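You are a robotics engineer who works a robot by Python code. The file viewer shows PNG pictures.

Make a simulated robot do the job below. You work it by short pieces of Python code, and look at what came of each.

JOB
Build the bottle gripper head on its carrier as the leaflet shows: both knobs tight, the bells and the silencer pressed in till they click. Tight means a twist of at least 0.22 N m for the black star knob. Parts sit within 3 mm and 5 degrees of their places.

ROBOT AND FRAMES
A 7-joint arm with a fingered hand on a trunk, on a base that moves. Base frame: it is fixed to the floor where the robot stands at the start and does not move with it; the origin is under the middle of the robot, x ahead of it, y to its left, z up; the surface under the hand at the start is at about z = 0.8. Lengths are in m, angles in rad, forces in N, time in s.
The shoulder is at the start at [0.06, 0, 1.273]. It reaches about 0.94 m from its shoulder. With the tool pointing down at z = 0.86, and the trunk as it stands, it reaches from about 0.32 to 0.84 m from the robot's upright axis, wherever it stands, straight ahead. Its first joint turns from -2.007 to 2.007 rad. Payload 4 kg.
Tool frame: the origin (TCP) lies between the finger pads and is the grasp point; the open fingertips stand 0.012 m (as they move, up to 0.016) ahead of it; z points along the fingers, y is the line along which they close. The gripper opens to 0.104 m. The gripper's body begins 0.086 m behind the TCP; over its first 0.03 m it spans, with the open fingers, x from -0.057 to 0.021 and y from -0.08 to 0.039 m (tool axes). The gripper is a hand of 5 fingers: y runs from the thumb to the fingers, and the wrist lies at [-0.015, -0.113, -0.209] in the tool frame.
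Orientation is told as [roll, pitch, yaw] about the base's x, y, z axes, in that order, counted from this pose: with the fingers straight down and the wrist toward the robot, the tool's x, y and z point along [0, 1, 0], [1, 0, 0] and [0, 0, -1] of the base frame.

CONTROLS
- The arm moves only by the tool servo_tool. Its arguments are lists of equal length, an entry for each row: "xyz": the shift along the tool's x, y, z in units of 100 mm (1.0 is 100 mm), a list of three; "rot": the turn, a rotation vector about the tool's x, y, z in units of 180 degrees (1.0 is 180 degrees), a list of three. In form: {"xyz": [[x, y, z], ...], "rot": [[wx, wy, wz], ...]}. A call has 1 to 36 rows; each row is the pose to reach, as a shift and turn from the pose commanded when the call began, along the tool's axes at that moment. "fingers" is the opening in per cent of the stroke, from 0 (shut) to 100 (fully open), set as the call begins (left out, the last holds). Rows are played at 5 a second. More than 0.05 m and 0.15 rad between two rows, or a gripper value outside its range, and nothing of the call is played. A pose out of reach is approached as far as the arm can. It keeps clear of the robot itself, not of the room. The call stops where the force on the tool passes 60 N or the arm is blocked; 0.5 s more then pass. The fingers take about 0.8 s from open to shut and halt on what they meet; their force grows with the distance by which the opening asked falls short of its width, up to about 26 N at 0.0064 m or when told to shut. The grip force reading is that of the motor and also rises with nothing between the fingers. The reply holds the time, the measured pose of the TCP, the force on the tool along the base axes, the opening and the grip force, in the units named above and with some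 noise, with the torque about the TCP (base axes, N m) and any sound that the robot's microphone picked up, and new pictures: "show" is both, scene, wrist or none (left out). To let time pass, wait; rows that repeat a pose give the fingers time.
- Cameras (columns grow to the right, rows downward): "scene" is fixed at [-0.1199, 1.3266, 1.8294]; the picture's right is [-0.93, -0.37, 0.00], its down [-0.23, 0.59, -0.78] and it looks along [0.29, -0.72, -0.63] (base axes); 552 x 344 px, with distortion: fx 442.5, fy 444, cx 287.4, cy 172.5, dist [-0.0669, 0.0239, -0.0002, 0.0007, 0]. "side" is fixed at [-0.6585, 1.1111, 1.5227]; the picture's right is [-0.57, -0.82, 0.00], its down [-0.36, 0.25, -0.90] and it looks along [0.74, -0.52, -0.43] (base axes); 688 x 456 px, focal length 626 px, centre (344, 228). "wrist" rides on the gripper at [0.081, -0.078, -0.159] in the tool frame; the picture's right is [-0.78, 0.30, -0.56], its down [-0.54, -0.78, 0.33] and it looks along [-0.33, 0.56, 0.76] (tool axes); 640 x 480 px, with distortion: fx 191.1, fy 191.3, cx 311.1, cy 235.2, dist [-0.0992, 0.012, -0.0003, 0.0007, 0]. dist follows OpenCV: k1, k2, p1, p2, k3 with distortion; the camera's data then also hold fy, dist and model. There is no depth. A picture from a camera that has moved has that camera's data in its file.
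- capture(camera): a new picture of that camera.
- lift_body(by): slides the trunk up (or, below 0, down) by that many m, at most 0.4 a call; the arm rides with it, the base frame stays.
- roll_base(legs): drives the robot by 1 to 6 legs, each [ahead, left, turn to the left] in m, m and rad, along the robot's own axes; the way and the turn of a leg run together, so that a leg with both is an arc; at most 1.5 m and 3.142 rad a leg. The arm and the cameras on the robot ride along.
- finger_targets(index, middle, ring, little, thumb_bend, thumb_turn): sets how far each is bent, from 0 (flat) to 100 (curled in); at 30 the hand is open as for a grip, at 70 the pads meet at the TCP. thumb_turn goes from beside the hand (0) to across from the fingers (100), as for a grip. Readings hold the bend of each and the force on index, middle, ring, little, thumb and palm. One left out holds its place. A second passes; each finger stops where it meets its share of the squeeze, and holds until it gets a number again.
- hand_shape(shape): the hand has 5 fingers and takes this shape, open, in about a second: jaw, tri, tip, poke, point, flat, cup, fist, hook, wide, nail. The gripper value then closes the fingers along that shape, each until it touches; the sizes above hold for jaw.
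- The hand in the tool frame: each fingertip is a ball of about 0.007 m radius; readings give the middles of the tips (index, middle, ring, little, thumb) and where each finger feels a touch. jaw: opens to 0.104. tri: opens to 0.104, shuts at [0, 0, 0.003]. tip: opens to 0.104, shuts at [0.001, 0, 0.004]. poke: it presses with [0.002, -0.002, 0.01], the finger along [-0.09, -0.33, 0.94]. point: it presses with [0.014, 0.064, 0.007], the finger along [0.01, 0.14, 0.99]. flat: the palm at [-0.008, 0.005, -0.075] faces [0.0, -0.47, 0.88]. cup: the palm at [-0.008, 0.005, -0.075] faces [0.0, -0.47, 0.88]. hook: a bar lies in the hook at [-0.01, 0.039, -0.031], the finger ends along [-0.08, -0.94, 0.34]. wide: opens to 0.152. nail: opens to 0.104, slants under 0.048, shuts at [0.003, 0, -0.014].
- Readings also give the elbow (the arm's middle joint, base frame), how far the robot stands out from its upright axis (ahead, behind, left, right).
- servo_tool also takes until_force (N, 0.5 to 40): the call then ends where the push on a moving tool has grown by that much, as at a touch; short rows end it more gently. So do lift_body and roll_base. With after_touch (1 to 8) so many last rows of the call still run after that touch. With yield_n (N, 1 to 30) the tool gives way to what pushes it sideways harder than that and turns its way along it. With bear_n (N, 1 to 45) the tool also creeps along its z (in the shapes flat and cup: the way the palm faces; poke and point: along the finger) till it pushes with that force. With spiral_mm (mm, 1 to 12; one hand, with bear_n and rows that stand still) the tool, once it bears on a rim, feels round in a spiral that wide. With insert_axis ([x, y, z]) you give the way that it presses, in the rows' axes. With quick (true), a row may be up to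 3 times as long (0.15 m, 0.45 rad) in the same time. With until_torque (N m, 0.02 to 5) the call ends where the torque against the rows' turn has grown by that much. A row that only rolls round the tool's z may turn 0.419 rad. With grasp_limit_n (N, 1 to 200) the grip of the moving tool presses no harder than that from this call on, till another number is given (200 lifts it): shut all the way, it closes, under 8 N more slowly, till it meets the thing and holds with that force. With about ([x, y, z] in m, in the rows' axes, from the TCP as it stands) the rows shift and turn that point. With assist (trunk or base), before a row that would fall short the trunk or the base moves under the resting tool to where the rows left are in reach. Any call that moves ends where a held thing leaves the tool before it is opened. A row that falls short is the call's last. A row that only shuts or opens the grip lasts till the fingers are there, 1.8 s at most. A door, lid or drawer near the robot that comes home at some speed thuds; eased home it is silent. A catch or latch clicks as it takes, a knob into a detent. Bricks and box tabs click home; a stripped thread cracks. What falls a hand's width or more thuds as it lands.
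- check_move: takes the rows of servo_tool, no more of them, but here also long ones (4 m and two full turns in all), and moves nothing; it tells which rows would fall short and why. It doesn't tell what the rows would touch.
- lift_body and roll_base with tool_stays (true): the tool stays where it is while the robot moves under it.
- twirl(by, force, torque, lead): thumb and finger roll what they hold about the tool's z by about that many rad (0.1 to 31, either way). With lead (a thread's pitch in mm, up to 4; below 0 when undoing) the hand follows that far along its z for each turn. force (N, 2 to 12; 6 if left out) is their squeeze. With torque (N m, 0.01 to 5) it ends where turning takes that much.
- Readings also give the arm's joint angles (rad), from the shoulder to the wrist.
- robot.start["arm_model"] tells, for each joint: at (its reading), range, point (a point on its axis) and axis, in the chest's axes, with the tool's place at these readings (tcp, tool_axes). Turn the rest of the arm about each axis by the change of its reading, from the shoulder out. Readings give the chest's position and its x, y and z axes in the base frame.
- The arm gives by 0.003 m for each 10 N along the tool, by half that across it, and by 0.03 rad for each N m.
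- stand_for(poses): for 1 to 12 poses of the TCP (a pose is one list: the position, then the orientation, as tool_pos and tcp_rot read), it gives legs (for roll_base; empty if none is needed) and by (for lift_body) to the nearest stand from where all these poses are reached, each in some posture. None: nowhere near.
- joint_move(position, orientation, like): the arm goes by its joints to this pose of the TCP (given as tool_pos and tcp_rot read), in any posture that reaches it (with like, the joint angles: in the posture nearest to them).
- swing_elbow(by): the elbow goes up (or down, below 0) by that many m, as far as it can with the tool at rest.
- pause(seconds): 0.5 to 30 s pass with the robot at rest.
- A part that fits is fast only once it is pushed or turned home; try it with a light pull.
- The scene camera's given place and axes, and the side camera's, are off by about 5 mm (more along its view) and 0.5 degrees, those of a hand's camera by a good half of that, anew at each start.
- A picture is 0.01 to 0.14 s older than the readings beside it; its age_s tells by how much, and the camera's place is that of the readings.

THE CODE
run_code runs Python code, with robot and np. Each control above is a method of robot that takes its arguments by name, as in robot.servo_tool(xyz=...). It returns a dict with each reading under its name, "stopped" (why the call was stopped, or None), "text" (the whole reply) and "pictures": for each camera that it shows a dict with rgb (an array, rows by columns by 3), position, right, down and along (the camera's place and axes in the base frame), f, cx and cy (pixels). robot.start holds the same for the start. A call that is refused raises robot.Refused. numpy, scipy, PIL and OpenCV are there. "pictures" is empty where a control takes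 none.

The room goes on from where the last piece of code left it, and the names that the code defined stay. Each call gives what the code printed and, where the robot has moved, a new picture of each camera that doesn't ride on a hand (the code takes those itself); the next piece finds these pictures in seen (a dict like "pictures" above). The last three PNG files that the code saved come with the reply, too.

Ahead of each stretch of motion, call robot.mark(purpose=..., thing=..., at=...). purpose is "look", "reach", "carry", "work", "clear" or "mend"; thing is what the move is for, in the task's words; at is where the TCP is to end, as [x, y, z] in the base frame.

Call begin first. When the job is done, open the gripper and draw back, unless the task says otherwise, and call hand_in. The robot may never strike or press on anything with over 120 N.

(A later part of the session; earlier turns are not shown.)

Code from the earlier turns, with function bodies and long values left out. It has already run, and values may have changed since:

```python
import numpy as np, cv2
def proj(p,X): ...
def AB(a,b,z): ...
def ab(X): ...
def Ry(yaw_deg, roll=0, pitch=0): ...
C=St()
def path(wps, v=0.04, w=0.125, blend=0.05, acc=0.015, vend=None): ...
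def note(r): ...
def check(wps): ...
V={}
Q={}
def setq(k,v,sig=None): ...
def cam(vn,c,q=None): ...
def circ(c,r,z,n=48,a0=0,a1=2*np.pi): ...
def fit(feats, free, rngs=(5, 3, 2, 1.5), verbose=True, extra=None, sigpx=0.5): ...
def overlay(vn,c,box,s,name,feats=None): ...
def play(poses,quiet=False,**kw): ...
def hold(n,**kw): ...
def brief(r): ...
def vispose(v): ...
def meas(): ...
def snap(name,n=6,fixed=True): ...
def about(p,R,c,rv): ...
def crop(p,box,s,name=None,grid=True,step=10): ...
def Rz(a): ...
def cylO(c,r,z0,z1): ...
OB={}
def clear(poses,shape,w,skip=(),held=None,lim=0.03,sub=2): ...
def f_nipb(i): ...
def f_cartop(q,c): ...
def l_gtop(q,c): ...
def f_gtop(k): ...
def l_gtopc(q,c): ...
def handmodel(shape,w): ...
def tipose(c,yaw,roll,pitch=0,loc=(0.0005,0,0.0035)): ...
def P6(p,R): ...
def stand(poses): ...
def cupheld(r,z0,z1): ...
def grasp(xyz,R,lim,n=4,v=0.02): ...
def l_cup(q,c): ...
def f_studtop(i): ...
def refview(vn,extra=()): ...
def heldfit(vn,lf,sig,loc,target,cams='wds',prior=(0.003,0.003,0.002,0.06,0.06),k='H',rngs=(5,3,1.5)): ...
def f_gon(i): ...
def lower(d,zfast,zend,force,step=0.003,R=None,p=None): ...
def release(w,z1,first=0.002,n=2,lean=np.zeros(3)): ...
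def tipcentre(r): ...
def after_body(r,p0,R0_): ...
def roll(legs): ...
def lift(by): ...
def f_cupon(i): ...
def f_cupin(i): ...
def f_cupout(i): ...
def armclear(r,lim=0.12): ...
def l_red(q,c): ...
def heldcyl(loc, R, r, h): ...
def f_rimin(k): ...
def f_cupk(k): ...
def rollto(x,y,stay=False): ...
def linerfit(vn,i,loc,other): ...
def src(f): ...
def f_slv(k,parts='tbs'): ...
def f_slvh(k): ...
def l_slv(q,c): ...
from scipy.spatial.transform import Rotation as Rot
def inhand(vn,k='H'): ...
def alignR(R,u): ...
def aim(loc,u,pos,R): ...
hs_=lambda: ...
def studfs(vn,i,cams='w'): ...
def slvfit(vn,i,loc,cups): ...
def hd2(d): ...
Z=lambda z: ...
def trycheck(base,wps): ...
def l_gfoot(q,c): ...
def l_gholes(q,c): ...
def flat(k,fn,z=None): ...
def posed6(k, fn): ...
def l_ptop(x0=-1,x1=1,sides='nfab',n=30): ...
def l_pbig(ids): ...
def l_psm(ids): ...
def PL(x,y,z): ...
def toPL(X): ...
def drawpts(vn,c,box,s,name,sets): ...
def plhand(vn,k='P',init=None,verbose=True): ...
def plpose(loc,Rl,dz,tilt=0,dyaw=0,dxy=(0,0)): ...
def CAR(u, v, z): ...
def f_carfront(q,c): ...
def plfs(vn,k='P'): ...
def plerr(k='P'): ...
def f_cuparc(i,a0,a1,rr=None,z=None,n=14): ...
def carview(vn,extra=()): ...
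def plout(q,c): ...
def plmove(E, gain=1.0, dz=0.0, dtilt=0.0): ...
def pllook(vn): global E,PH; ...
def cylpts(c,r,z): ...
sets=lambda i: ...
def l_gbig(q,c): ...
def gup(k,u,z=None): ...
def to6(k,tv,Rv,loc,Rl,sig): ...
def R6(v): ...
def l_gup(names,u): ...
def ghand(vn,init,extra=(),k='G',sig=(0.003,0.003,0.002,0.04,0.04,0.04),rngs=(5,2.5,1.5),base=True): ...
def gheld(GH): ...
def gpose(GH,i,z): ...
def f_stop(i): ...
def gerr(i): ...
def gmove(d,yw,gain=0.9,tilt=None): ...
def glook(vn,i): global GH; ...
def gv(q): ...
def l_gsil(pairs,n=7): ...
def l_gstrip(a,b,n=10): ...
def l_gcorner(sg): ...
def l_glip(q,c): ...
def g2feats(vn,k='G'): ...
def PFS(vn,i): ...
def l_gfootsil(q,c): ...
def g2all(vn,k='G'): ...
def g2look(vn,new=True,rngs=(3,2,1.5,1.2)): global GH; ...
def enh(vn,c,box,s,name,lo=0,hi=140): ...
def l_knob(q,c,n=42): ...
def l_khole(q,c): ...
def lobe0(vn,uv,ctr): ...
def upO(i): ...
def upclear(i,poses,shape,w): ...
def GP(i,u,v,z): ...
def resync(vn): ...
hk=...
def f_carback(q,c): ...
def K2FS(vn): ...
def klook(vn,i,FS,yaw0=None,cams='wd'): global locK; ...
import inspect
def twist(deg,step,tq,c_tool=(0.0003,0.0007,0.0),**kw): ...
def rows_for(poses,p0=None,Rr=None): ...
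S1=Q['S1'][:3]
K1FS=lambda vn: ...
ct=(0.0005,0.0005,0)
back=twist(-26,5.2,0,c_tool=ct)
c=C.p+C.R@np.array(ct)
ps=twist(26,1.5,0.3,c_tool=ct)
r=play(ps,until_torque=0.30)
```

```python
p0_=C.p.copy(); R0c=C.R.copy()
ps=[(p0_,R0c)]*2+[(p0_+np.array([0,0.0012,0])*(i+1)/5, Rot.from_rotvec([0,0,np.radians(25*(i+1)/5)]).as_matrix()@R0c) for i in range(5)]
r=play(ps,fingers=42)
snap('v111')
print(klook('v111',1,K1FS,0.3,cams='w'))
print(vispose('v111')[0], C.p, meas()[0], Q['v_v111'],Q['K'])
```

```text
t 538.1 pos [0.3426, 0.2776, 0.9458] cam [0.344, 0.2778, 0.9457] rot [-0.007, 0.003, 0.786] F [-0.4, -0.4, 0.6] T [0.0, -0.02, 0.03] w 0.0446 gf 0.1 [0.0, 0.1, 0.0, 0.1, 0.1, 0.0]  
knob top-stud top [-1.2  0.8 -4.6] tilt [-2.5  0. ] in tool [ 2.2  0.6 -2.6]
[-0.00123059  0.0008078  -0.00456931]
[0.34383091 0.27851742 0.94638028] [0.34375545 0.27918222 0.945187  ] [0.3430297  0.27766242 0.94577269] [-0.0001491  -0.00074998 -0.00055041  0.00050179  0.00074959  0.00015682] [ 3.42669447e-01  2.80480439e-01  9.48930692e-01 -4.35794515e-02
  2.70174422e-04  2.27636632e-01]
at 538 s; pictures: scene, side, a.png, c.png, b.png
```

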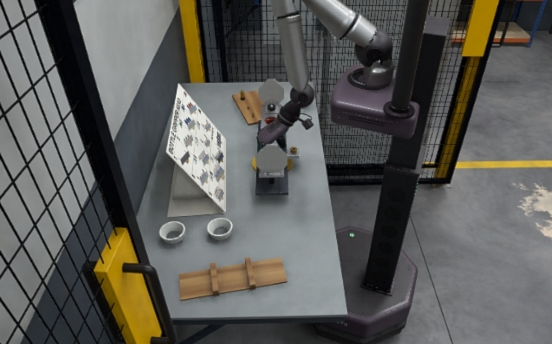

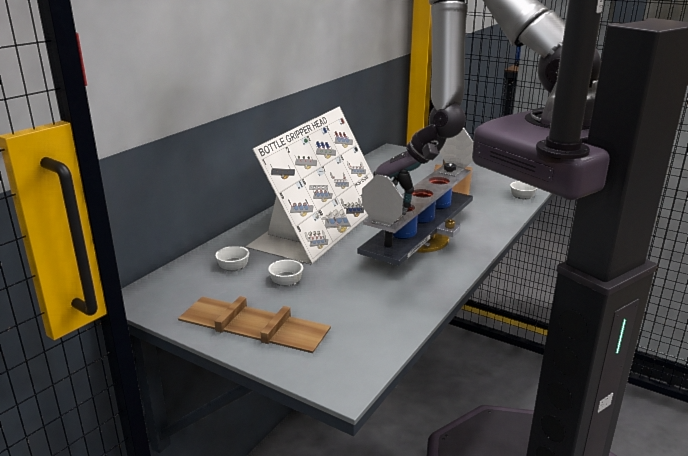

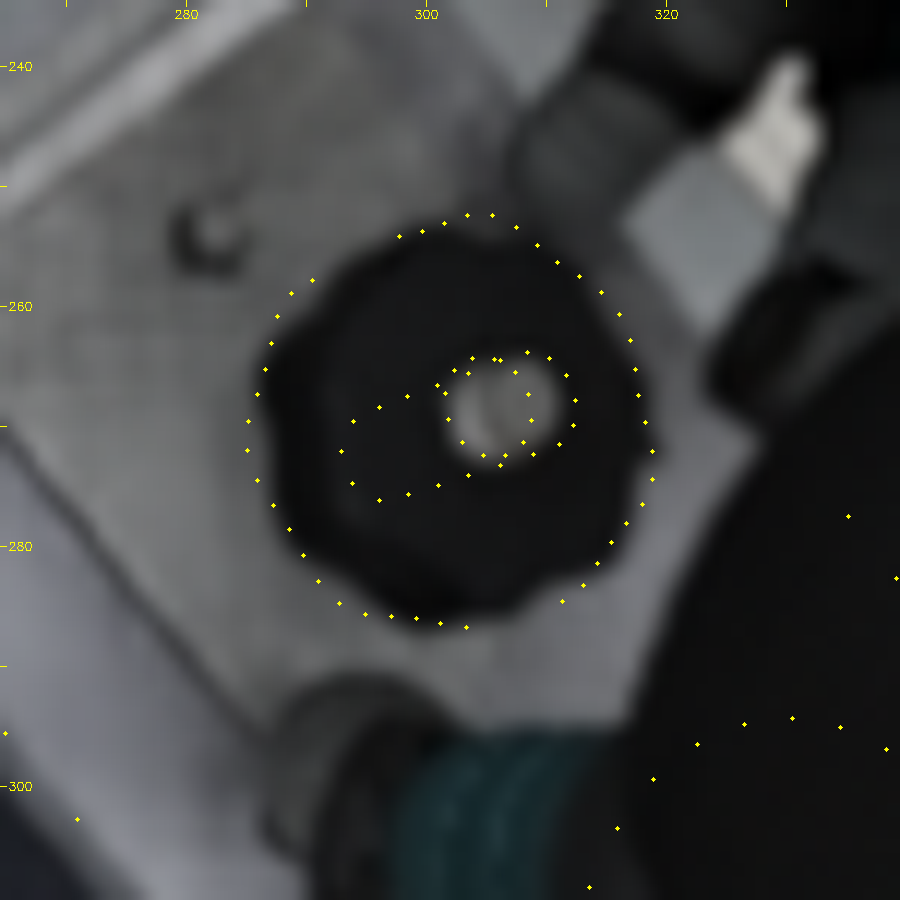

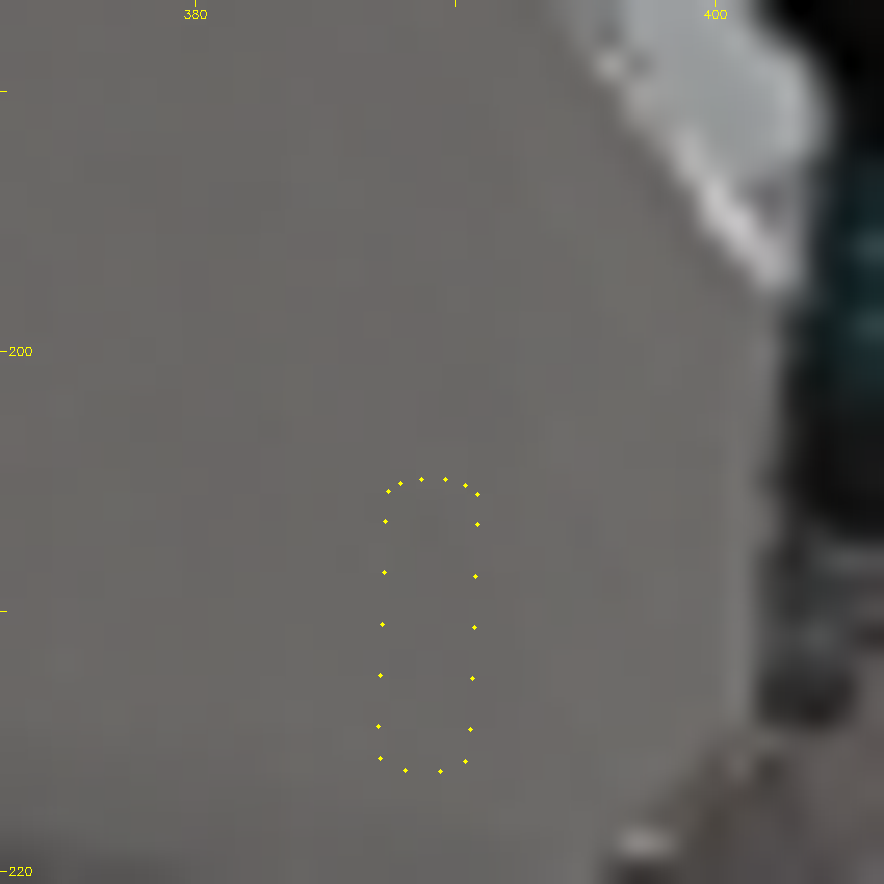

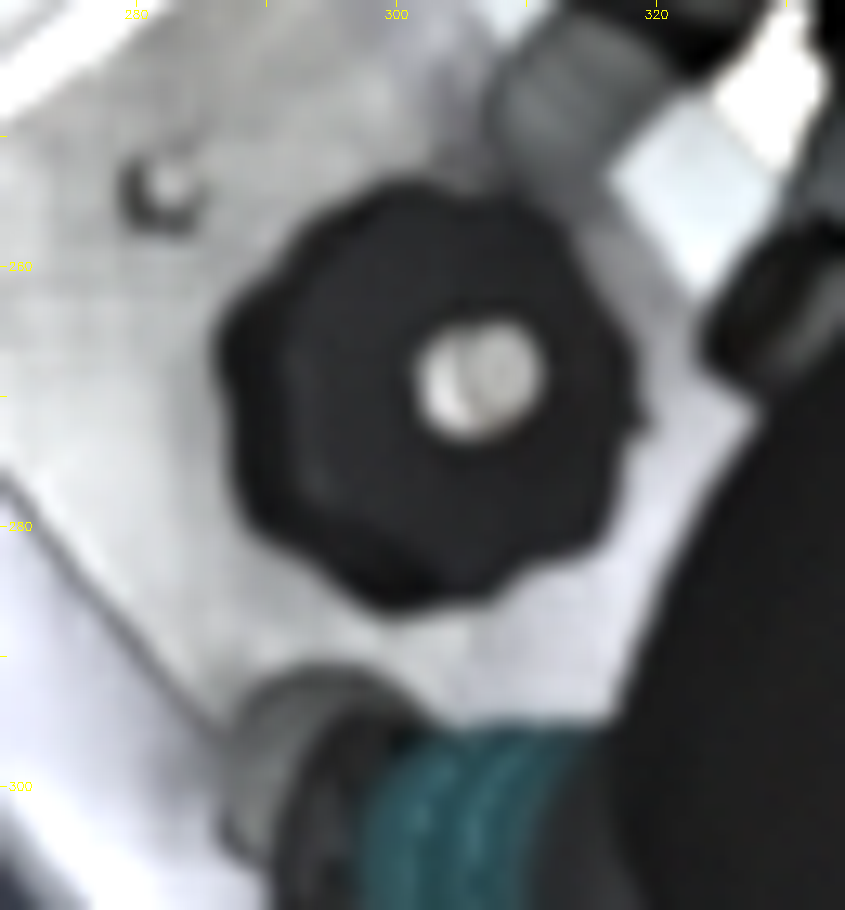

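```python
pv,Rv=vispose('v111')
best=None
for l0 in np.linspace(0,2*np.pi/7,8,endpoint=False):
    setq('K',np.r_[S1[:2],0.9472,0,0,l0],(0.002,0.002,0.0005,1e-3,1e-3,0.3))
    fit([('v111','w',posed6('K',l_knob),'k')],['K'],rngs=(2,1.5),verbose=False)
    e=np.mean(np.abs(np.concatenate(fit.out)))
    if best is None or e<best[0]: best=(e,Q['K'].copy())
Q['K']=best[1]; print(best, Rv.T@(Q['K'][:3]-pv)*1000, (np.degrees(Q['K'][5])-45)%51.43)
overlay('v111','w',(275,245,330,295),16,'a.png')
```

```text
(np.float64(0.12914064320439805), array([ 3.44070901e-01,  2.79928789e-01,  9.47193201e-01, -1.29946946e-05,
       -7.62016433e-06,  8.19048968e-01])) [ 0.82133546  1.16794182 -0.81957088] 1.9280490617420654
at 538 s; pictures: a.png
```

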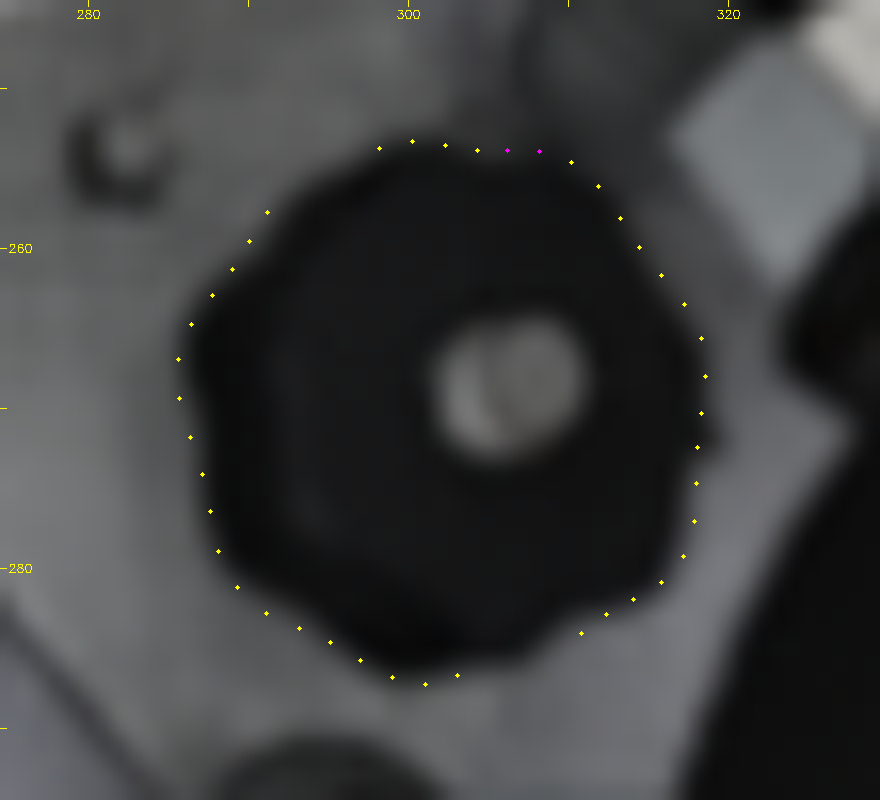

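```python
pn=C.p+C.R@np.array([0.0009,0.0004,0])
r=play([(pn,C.R.copy())]*4,fingers=0,grasp_limit_n=200)
ps=twist(24,1.2,0.3,c_tool=(0,0.0005,0))
r=play(ps,until_torque=0.30)
print(r['text'])
```

```text
t 540.4 pos [0.3422, 0.2802, 0.9444] cam [0.3433, 0.2796, 0.9471] rot [-0.007, 0.001, 0.786] F [-0.8, -0.1, 0.6] T [0.03, 0.02, 0.1] w 0.0229 gf 25.8 [24.7, 0.0, 0.1, 0.0, 24.6, 0.0]  
    ['mean force: [0.04, -0.06, 0.18]', 'touch: [[-0.0007, 0.015, 0.0045], -, -, -, [-0.0005, -0.0175, 0.0037]]']
t 545.8 pos [0.3446, 0.2801, 0.946] cam [0.343, 0.2793, 0.9447] rot [0.0, 0.001, 0.492] F [-0.8, -1.6, -0.7] T [0.05, 0.0, 0.36] w 0.0222 gf 26.4 [25.1, 0.0, 0.1, 0.1, 26.2, 0.1] STOP: stopped in row 17: the torque grew by the amount asked; the commanded pose is now the measured one
    ['touch: [[0.0002, 0.0134, 0.0038], -, -, -, [-0.0007, -0.0184, 0.0033]]']
t: 545.8
tool_pos: [0.3446, 0.2801, 0.946]
tcp_rot: [0.0, 0.001, 0.492]
force: [-0.8, -1.6, -0.7]
wrist_torque: [0.05, 0.0, 0.36]
gripper_width: 0.0222
finger_force: 26.4
shape: tip
bend: [61.0, 100.0, 100.0, 100.0, 58.0, 100.0]
finger forces: [25.1, 0.0, 0.1, 0.1, 26.2, 0.1]
fingertips: [[0.0019, 0.018, 0.0043], [-0.008, -0.0022, -0.0578], [-0.0254, -0.0047, -0.0661], [-0.0365, -0.006, -0.0708], [-0.0014, -0.0228, 0.0026]]
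touch: [[0.0002, 0.0134, 0.0038], -, -, -, [-0.0007, -0.0184, 0.0033]]
joint angles: [-0.377, 0.953, 0.426, 2.384, 0.468, -0.895, -0.403]
elbow: [0.3639, 0.1501, 1.4836]
joints allow a turn about the tool's z of: [0.0, -4.538]
trunk travel left (down, up): [-0.859, 0.131]
robot x, y, heading: [0.0376, 0.0419, 0.01]
stands out: [0.407, 0.276, 0.276, 0.276]
chest position: [0.0391, 0.0435, 1.2787]
chest axes: [[1.0, 0.0067, -0.0012], [-0.0067, 1.0, -0.0012], [0.0012, 0.0012, 1.0]]
stopped in row 17: the torque grew by the amount asked; the commanded pose is now the measured one
at 546 s; pictures: scene, side
```

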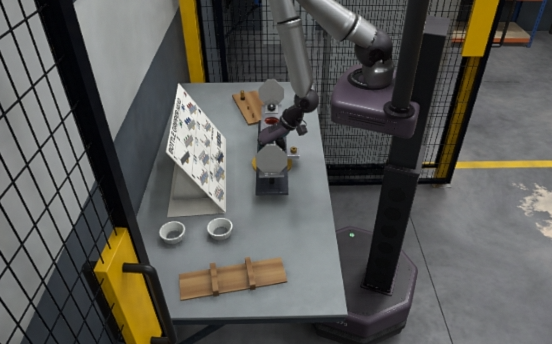

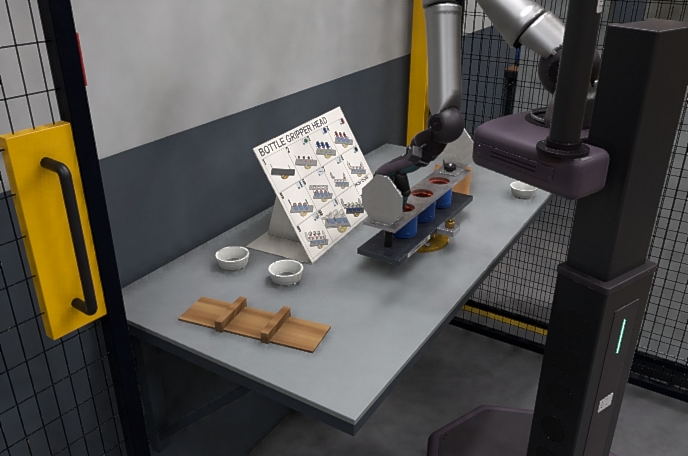

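```python
def around(vn,c,X,hw,s,name):
    p=cam(vn,c); u,v=np.array(proj(p,np.array([X]))).ravel()[:2]
    crop(p,(int(u-hw),int(v-hw),int(u+hw),int(v+hw)),s,name); return u,v
print(Q['wd'],Q['whiteA'],Q['whiteB'],Q['whiteR'])
print(around('v107','w',np.r_[Q['whiteB'][:2],0.815],36,12,'a.png'))
print(around('v100','w',np.r_[Q['whiteR'][:2],0.815],42,10,'b.png'))
print(around('v111','d',np.r_[Q['whiteB'][:2],0.815],26,16,'c.png'))
print(list(V.keys())[-20:])
```

```text
[0.035 0.031 0.027] [0.55207655 0.57911931] [0.42236845 0.51006812] [ 0.44702155 -0.31772854]
(np.float64(204.36737196800183), np.float64(163.78699132829234))
(np.float64(148.6707711891555), np.float64(141.6998771619098))
(np.float64(285.7149871116304), np.float64(273.6196182433161))
['v92', 'v93', 'v94', 'v95', 'v96', 'v97', 'v98', 'v99', 'v100', 'v101', 'v102', 'v103', 'v104', 'v105', 'v106', 'v107', 'v108', 'v109', 'v110', 'v111']
at 546 s; pictures: a.png, b.png, c.png
```

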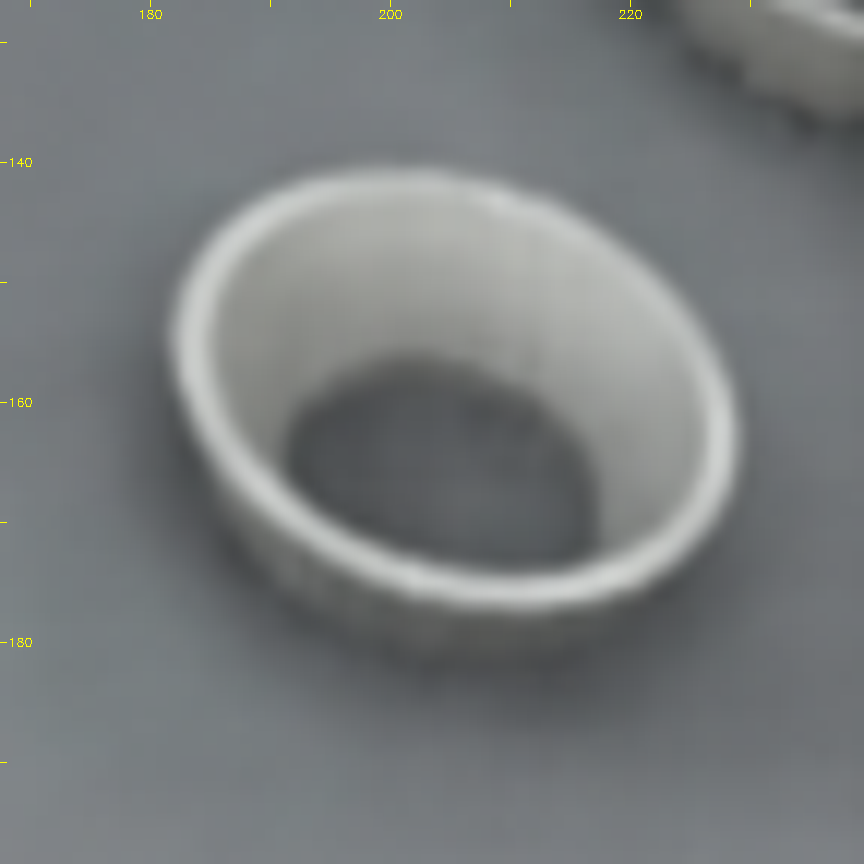

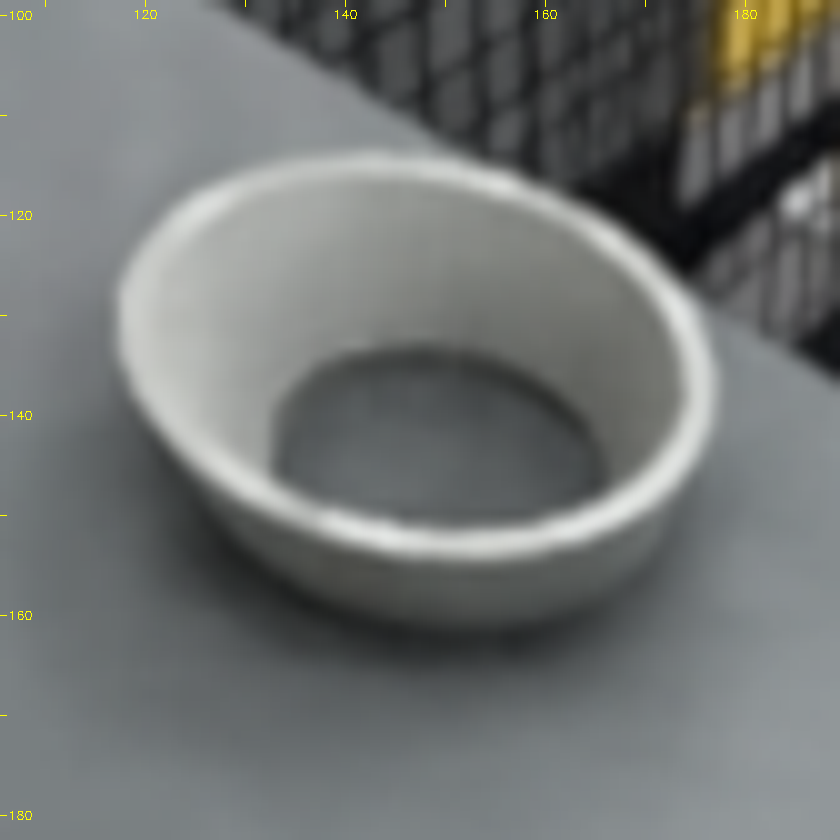

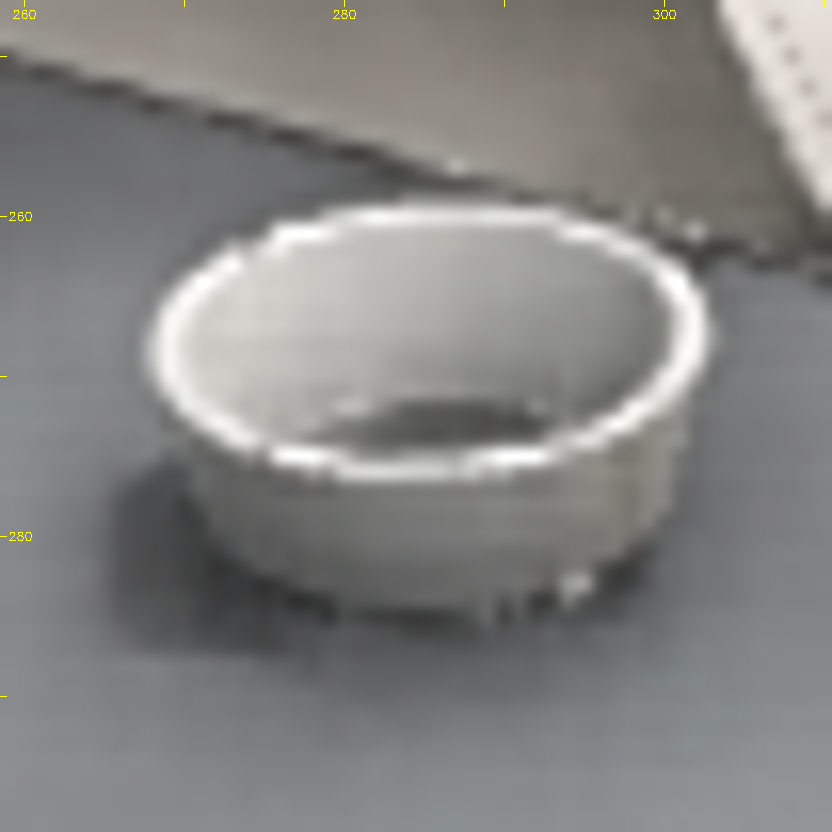

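```python
# which views see each bell closely
for k in ('whiteA','whiteB','whiteR'):
    X=np.r_[Q[k][:2],0.82]; L=[]
    for vn in V:
        try: p=cam(vn,'w')
        except Exception: continue
        d=X-np.array(p['position']); 
        if d@np.array(p['along'])<0.05: continue
        u,v=np.array(proj(p,np.array([X]))).ravel()[:2]
        if 30<u<330 and 30<v<450: L.append((round(float(np.linalg.norm(d)),3),vn,int(u),int(v),round(float(np.degrees(np.arcsin(-d[2]/np.linalg.norm(d)))))))
    print(k,sorted(L)[:12])
# leaflet views
X=AB(0.62,0.10,0.86); L=[]
for vn in V:
    try: p=cam(vn,'w')
    except Exception: continue
    d=X-np.array(p['position'])
    if d@np.array(p['along'])<0.05: continue
    u,v=np.array(proj(p,np.array([X]))).ravel()[:2]
    if 30<u<600 and 30<v<450: L.append((round(float(np.linalg.norm(d)),3),vn,int(u),int(v)))
print(sorted(L)[:15], X, ab(Q['P'][:3]))
```

```text
whiteA [(0.415, 'v60', 292, 439, 51), (0.485, 'v59', 282, 108, 30), (0.489, 'v109', 240, 107, 35), (0.49, 'v108', 239, 109, 36), (0.49, 'v110', 239, 106, 35), (0.49, 'v31', 235, 74, 29), (0.491, 'v30', 235, 74, 29), (0.5, 'v7', 225, 79, 31), (0.503, 'v29', 233, 81, 31), (0.508, 'v107', 236, 120, 39), (0.511, 'v49', 247, 93, 32), (0.52, 'v111', 303, 139, 33)]
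whiteB [(0.267, 'v15', 319, 162, 35), (0.274, 'v14', 317, 168, 37), (0.346, 'v10', 326, 102, 22), (0.349, 'v60', 205, 410, 68), (0.349, 'v9', 323, 106, 24), (0.366, 'v8', 312, 119, 28), (0.37, 'v59', 243, 136, 41), (0.38, 'v31', 188, 104, 39), (0.381, 'v30', 188, 104, 39), (0.382, 'v109', 205, 148, 48), (0.383, 'v110', 203, 146, 48), (0.385, 'v108', 205, 151, 49)]
whiteR [(0.39, 'v102', 149, 135, 47), (0.392, 'v100', 148, 139, 48), (0.393, 'v101', 149, 136, 47), (0.393, 'v99', 149, 137, 47), (0.41, 'v98', 150, 147, 49), (0.413, 'v97', 153, 152, 50), (0.414, 'v103', 209, 130, 43), (0.477, 'v35', 316, 442, 47), (0.479, 'v104', 158, 177, 56), (0.588, 'h0', 303, 338, 58), (0.589, 'v0', 303, 338, 58)]
[(0.229, 'v10', 403, 214), (0.233, 'v9', 397, 217), (0.249, 'v8', 375, 224), (0.323, 'v15', 435, 254), (0.328, 'v14', 429, 258), (0.336, 'v27', 289, 105), (0.337, 'v31', 312, 162), (0.338, 'v30', 311, 162), (0.342, 'v34', 253, 115), (0.343, 'v26', 287, 110), (0.345, 'v12', 382, 205), (0.349, 'v13', 378, 208), (0.35, 'v7', 301, 165), (0.352, 'v11', 376, 210), (0.352, 'v29', 306, 167)] [0.5316399  0.33430379 0.86      ] [ 0.4251 -0.0471  0.9257]
at 546 s; pictures: none, as the robot has not moved
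```

```python
around('v15','w',np.r_[Q['whiteB'][:2],0.815],36,12,'a.png')
crop(cam('v10','w'),(345,170,465,270),9,'b.png')
crop(cam('v27','w'),(240,50,380,170),8,'c.png')
```

```text
at 546 s; pictures: a.png, b.png, c.png
```

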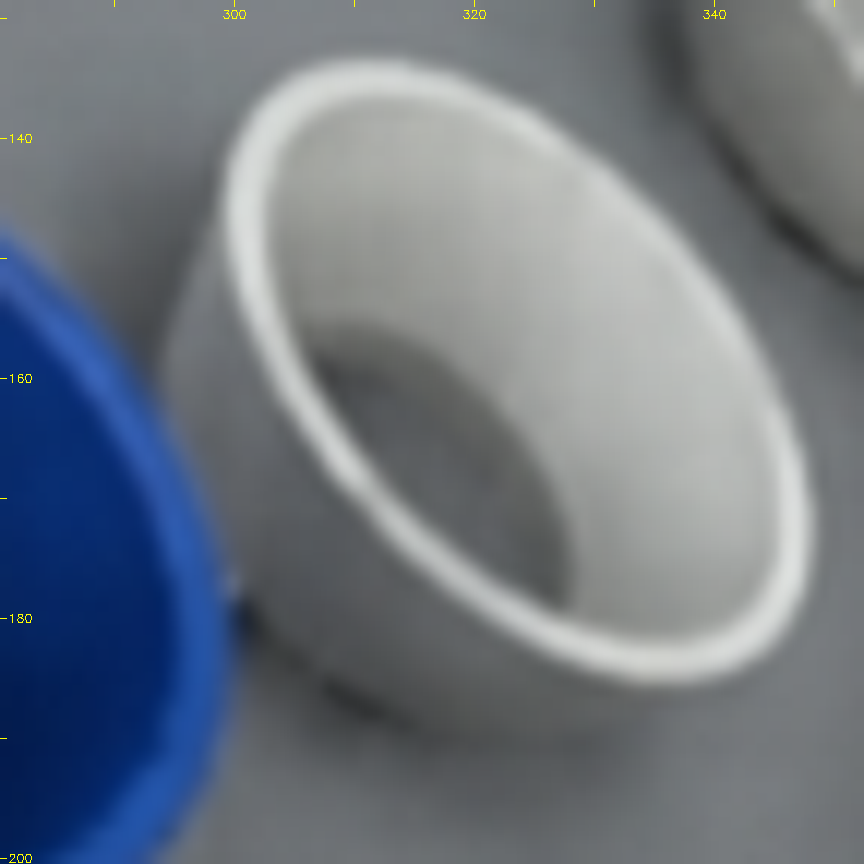

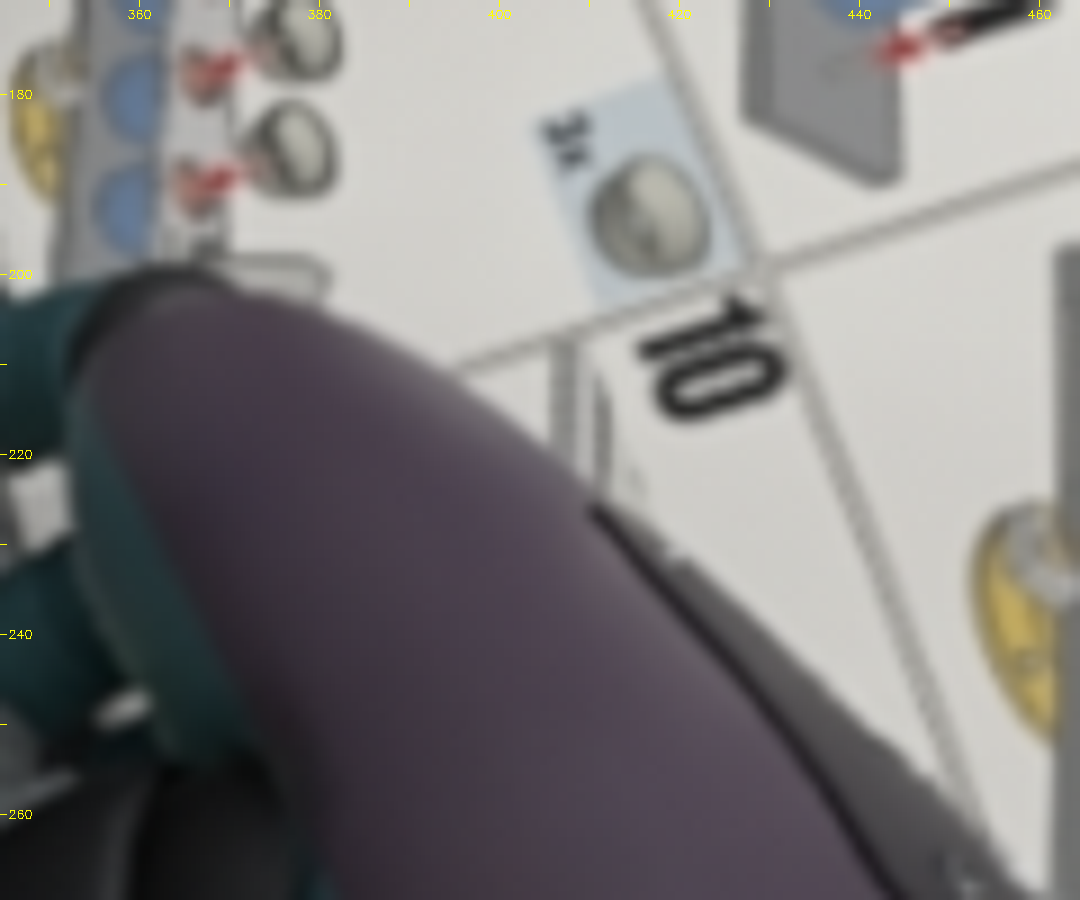

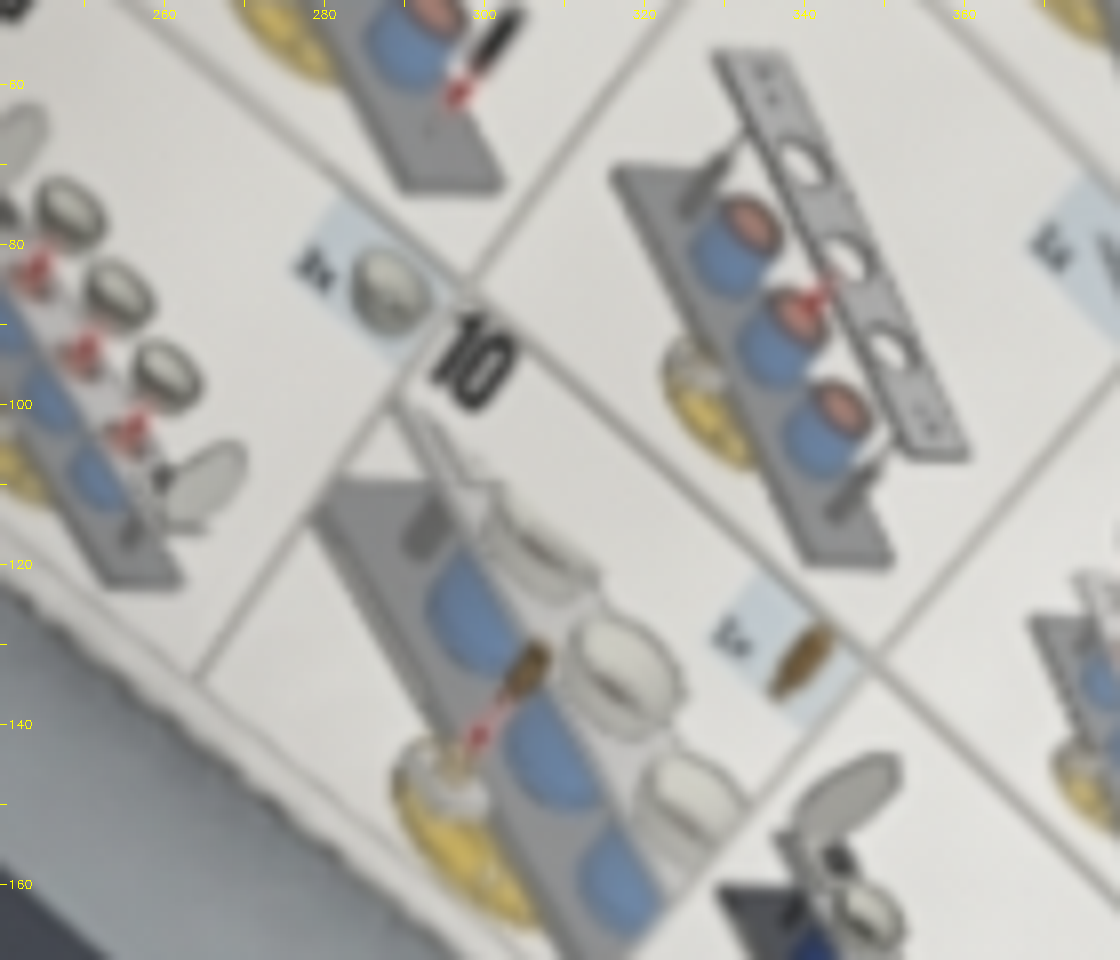

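```python
setq('bd',[0.037,0.033,0.030,0.031,0.005,0.022,0.004],[0.003,0.003,0.004,0.003,0.004,0.003,0.004])  # top outer, top inner, height, cone bottom outer r, its z, throat r, throat z
for k in ('whiteA','whiteB','whiteR'): setq(k,Q[k][:2],[0.01,0.01])
def arcpts(c,r,z,cp_,side,half,n=16):
    a=np.arctan2(cp_[1]-c[1],cp_[0]-c[0])+(0 if side=='near' else np.pi)
    return circ(c,r,z,n,a-half,a+half)
def f_bo(k): return lambda q,cp_: circ(q[k],q['bd'][0],0.8+q['bd'][2],40)
def f_bi(k): 
    def f(q,cp_):
        X,N=circ(q[k],q['bd'][1],0.8+q['bd'][2],40); return X,-N
    return f
def f_bt(k):
    def f(q,cp_):
        X,N=arcpts(q[k],q['bd'][5],0.8+q['bd'][6],cp_,'far',1.2); return X,-N
    return f
def f_bb(k): return lambda q,cp_: arcpts(q[k],q['bd'][3],0.8+q['bd'][4],cp_,'near',1.0)
fs=[]
for k,vs in (('whiteB',['v15','v60','v107','v59']),('whiteA',['v60','v107','v59']),('whiteR',['v100','v97','v104'])):
    for vn in vs:
        fs+=[(vn,'w',f_bo(k),'l'),(vn,'w',f_bi(k),'la'),(vn,'w',f_bt(k),'l')]
    for c_ in ('s','d') if k!='whiteR' else ('s',):
        fs+=[('v111',c_,f_bo(k),'l')]
fit(fs,['whiteA','whiteB','whiteR','bd'],rngs=(4,2.5,1.5,1.2))
overlay('v15','w',(283,126,355,198),12,'a.png')
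overlay('v100','w',(106,100,190,184),10,'b.png')
overlay('v60','w',(160,360,340,480),6,'c.png')
```

```text
n 1086 med|e| 0.274
  whiteA [0.5531 0.578 ] +- [0.1 0.1]
  whiteB [0.4237 0.5095] +- [0.1 0.1]
  whiteR [ 0.4452 -0.3198] +- [0.1 0.1]
  bd [0.0393 0.0392 0.0296 0.031  0.005  0.0227 0.0064] +- [0.1 0.1 0.1 3.  4.  0.2 0.3]
at 546 s; pictures: a.png, b.png, c.png
```

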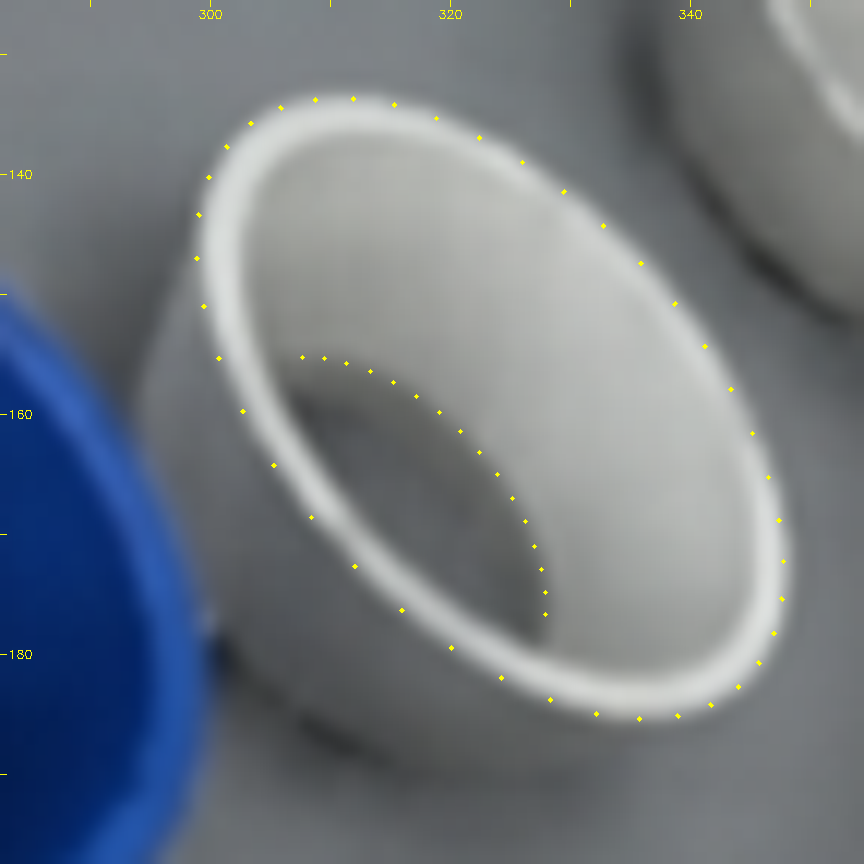

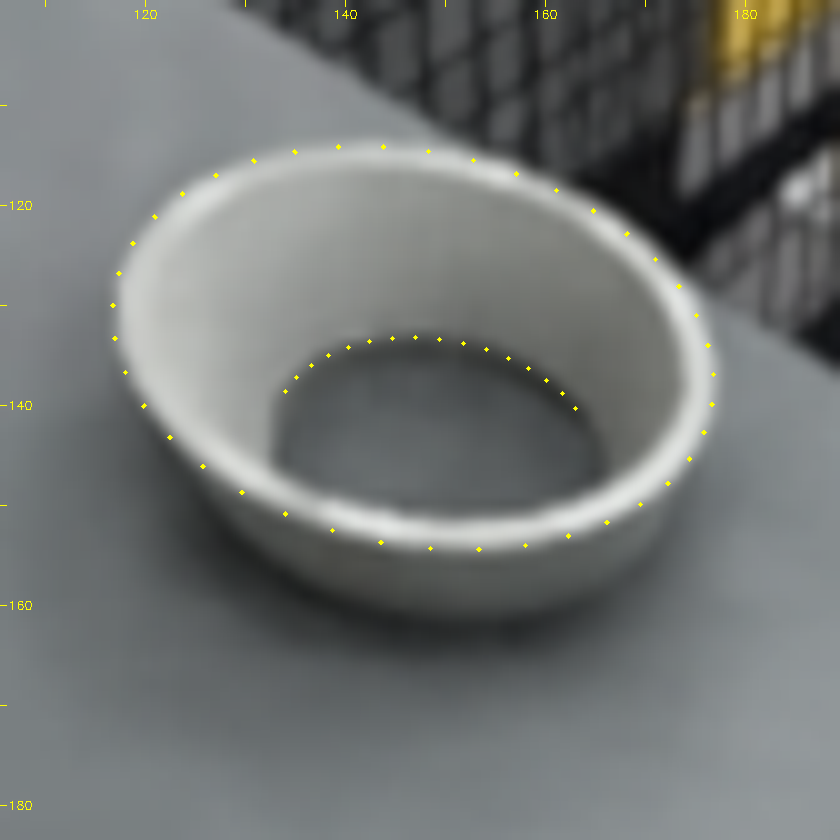

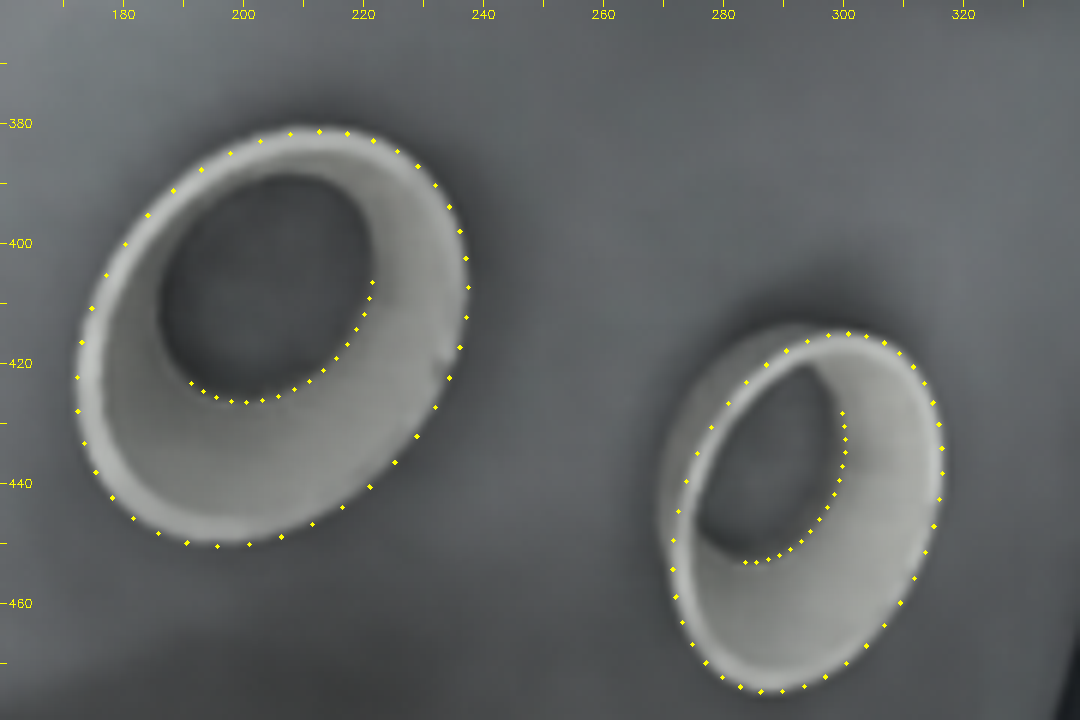

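```python
Q['bd'][1]=0.0355
fit([(vn,c_,f_bb(k),s_) for vn,c_,k,s_ in (('v15','w','whiteB','la'),('v100','w','whiteR','la'),('v97','w','whiteR','la'),('v111','d','whiteB','la'),('v111','d','whiteA','la'),('v60','w','whiteA','la'))],['bd'],rngs=(2,1.5))
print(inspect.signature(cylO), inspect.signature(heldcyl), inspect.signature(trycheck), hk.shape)
for k in ('whiteA','whiteB','whiteR'): OB[k]=cylO(Q[k][:2],0.039,0.8,0.83) if True else None
OB.pop('knobB',None)
OB['kn1']=cylO(Q['S1'][:2],0.017,0.929,0.948); OB['kn2']=cylO(Q['S2'][:2],0.017,0.929,0.948)
print(OB['whiteA'](np.array([[0.5531,0.578,0.86],[0.5531,0.678,0.81]])))
# hole centres
P6_=Q['P']; RP_=Rot.from_rotvec([P6_[3],P6_[4],0]).as_matrix()
print(P6_, Q['C1'],Q['C2'],Q['C3'], [k for k in Q if k.startswith('p')], Q.get('pd'))
```

```text
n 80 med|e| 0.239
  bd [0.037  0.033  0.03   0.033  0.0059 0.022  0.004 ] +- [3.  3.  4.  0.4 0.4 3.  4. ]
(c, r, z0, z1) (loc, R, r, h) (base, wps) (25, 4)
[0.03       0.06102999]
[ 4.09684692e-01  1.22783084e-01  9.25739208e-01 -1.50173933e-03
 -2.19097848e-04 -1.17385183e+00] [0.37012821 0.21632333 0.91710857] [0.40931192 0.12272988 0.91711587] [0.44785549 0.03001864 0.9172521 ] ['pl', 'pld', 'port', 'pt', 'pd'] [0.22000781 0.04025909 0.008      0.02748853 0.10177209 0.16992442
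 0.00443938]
at 546 s; pictures: none, as the robot has not moved
```

```python
setq('bd',[0.039,0.0355,0.0297,0.033,0.0059,0.0227,0.006],[1e-4]*7)
ux=np.array([np.cos(P6_[5]),np.sin(P6_[5]),0])
HO={1:P6_[:3]-0.10177*ux,2:P6_[:3].copy(),3:P6_[:3]+0.10177*ux}
print(HO)
up=(np.r_[C.p[:2],1.08],Ry(30))
for yw in (10,23,35,45,60):
    R=Ry(yw)
    out=[]
    for k in ('whiteB','whiteA'):
        p_=np.r_[Q[k][:2],0.822]
        out.append((k,check([up,(p_+[0,0,0.1],R),(p_,R)]).split('\n')[0][:40],clear([(p_,R)]*2,'tri',0.104,skip=(k,'table'),lim=0.05)))
    for i in (1,2,3):
        p_=HO[i]+[0,0,0.016]
        out.append((i,check([up,(p_+[0,0,0.14],R),(p_,R)]).split('\n')[0][:60],clear([(p_,R)]*2,'tri',0.104,skip=('plate','cup1','cup2','cup3'),lim=0.04)))
    print(yw); [print('   ',o) for o in out]
```

```text
{1: array([0.37034018, 0.21664012, 0.92573921]), 2: array([0.40968469, 0.12278308, 0.92573921]), 3: array([0.4490292 , 0.02892605, 0.92573921])}
10
    ('whiteB', 'every row is in reach', [('leaflet', 31, 'palm', 0), ('whiteA', 40, 'index', 0)])
    ('whiteA', 'every row is in reach', [('whiteB', 42, 'thumb', 0)])
    (1, 'every row is in reach', [])
    (2, 'every row is in reach', [])
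    (3, 'every row is in reach', [('kn2', 26, 'ring', 0), ('stud2', 28, 'little', 0), ('gd2', 34, 'middle', 0.5)])
23
    ('whiteB', 'every row is in reach', [('leaflet', 29, 'palm', 0), ('whiteA', 37, 'middle', 0)])
    ('whiteA', 'every row is in reach', [('whiteB', 37, 'thumb', 0), ('leaflet', 40, 'wrist', 0)])
    (1, 'every row is in reach', [])
    (2, 'every row is in reach', [])
    (3, 'every row is in reach', [('kn2', 29, 'little', 0), ('stud2', 31, 'little', 0)])
35
    ('whiteB', 'every row is in reach', [('leaflet', 33, 'palm', 0), ('whiteA', 34, 'middle', 0)])
    ('whiteA', 'every row is in reach', [('leaflet', 25, 'wrist', 0), ('whiteB', 38, 'thumb', 0)])
    (1, 'every row is in reach', [('gd1', 35, 'index', 0)])
    (2, 'every row is in reach', [])
    (3, 'every row is in reach', [('kn2', 31, 'ring', 0), ('stud2', 35, 'little', 0)])
45
    ('whiteB', 'every row is in reach', [('whiteA', 36, 'middle', 0), ('leaflet', 37, 'palm', 0), ('gd1', 39, 'wrist', 0), ('up1', 44, 'wrist', 0)])
    ('whiteA', 'every row is in reach', [('leaflet', 13, 'wrist', 0), ('whiteB', 41, 'thumb', 0)])
    (1, 'every row is in reach', [('gd1', 26, 'index', 0), ('kn1', 39, 'index', 0)])
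    (2, 'every row is in reach', [])
    (3, 'every row is in reach', [('kn2', 32, 'ring', 0), ('gd2', 33, 'thumb', 0), ('stud2', 37, 'little', 0)])
60
    ('whiteB', 'every row is in reach', [('gd1', 23, 'wrist', 0.5), ('up1', 31, 'wrist', 0), ('leaflet', 40, 'palm', 0), ('whiteA', 44, 'middle', 0.5)])
    ('whiteA', 'every row is in reach', [('leaflet', -7, 'wrist', 0)])
    (1, 'every row is in reach', [('gd1', 13, 'index', 0), ('kn1', 24, 'index', 0), ('stud1', 37, 'index', 0), ('slv1', 38, 'index', 0)])
    (2, 'every row is in reach', [])
    (3, 'every row is in reach', [('gd2', 19, 'thumb', 0.5), ('kn2', 30, 'thumb', 0), ('up2', 36, 'palm', 0.5)])
at 546 s; pictures: scene, side
```

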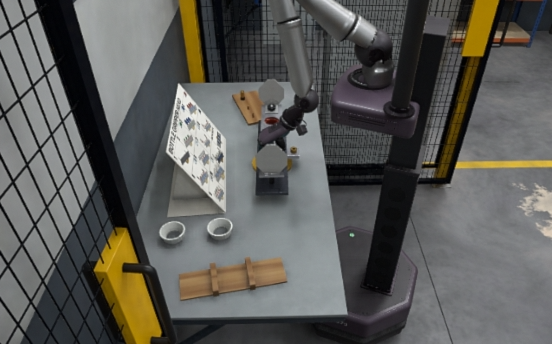

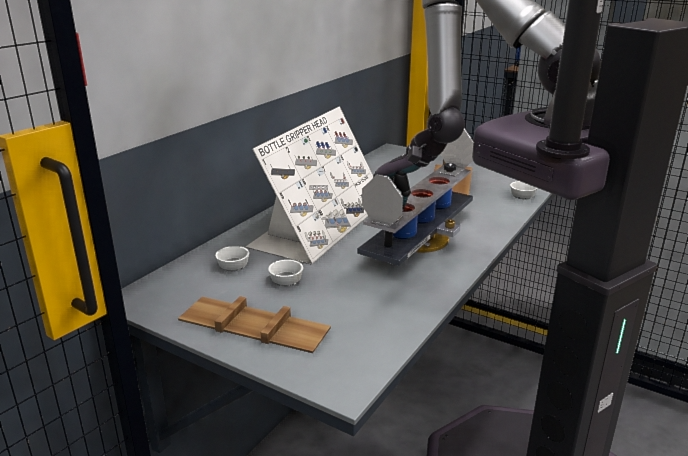

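```python
robot.mark(purpose='clear',thing='black star knob (left stud)',at=[0.347,0.275,1.075])
pu=np.array([C.p[0]+0.003,C.p[1]-0.004,1.075])
ps=[(C.p.copy(),C.R.copy())]*2+path([(np.r_[C.p[:2],0.97],Ry(27)),(pu,Ry(26))],v=0.04,vend=0.02,blend=0.015)
print(upclear(1,ps,'tip',0.048), check(ps).split('\n')[0])
r=play(ps,fingers=46)
robot.mark(purpose='reach',thing='white bell (first)',at=[float(Q['whiteB'][0]),float(Q['whiteB'][1]),0.822])
r=robot.hand_shape(shape='tri'); note(r); brief(r) if False else None
snap('v112')
resync('v112') if False else None
wB=np.r_[Q['whiteB'][:2],0.0]
RB=Ry(25)
wps=[(np.array([0.39,0.39,1.09]),RB),(wB+[-0.005,-0.01,1.02],RB),(wB+[0,0,0.93],RB),(wB+[0,0,0.862],RB)]
ps=path(wps,v=0.04,w=0.12)
print(len(ps),check(wps).split('\n')[0],clear(ps,'tri',0.104,lim=0.05))
print(r['fingertips'],r['gripper_width'])
```

```text
(14, 'palm') every row is in reach
t 548.5 pos [0.3488, 0.2752, 1.0741] cam [0.3485, 0.2749, 1.0748] rot [-0.003, -0.004, 0.444] F [-0.3, -0.3, 0.0] T [0.0, -0.02, 0.02] w 0.0488 gf 0.2 [0.0, 0.0, 0.0, 0.0, 0.0, 0.0]  
13 every row is in reach [('whiteB', 27, 'index', 12), ('up1', 34, 'thumb', 1.5), ('gd1', 35, 'thumb', 1.5), ('leaflet', 39, 'palm', 12), ('whiteA', 48, 'index', 12)]
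[[0.0089, 0.0589, 0.0039], [-0.009, 0.0539, 0.0039], [-0.0251, -0.0065, -0.0554], [-0.0361, -0.0079, -0.0616], [-0.0003, -0.059, 0.0025]] 0.0993
at 549 s; pictures: scene, side
```

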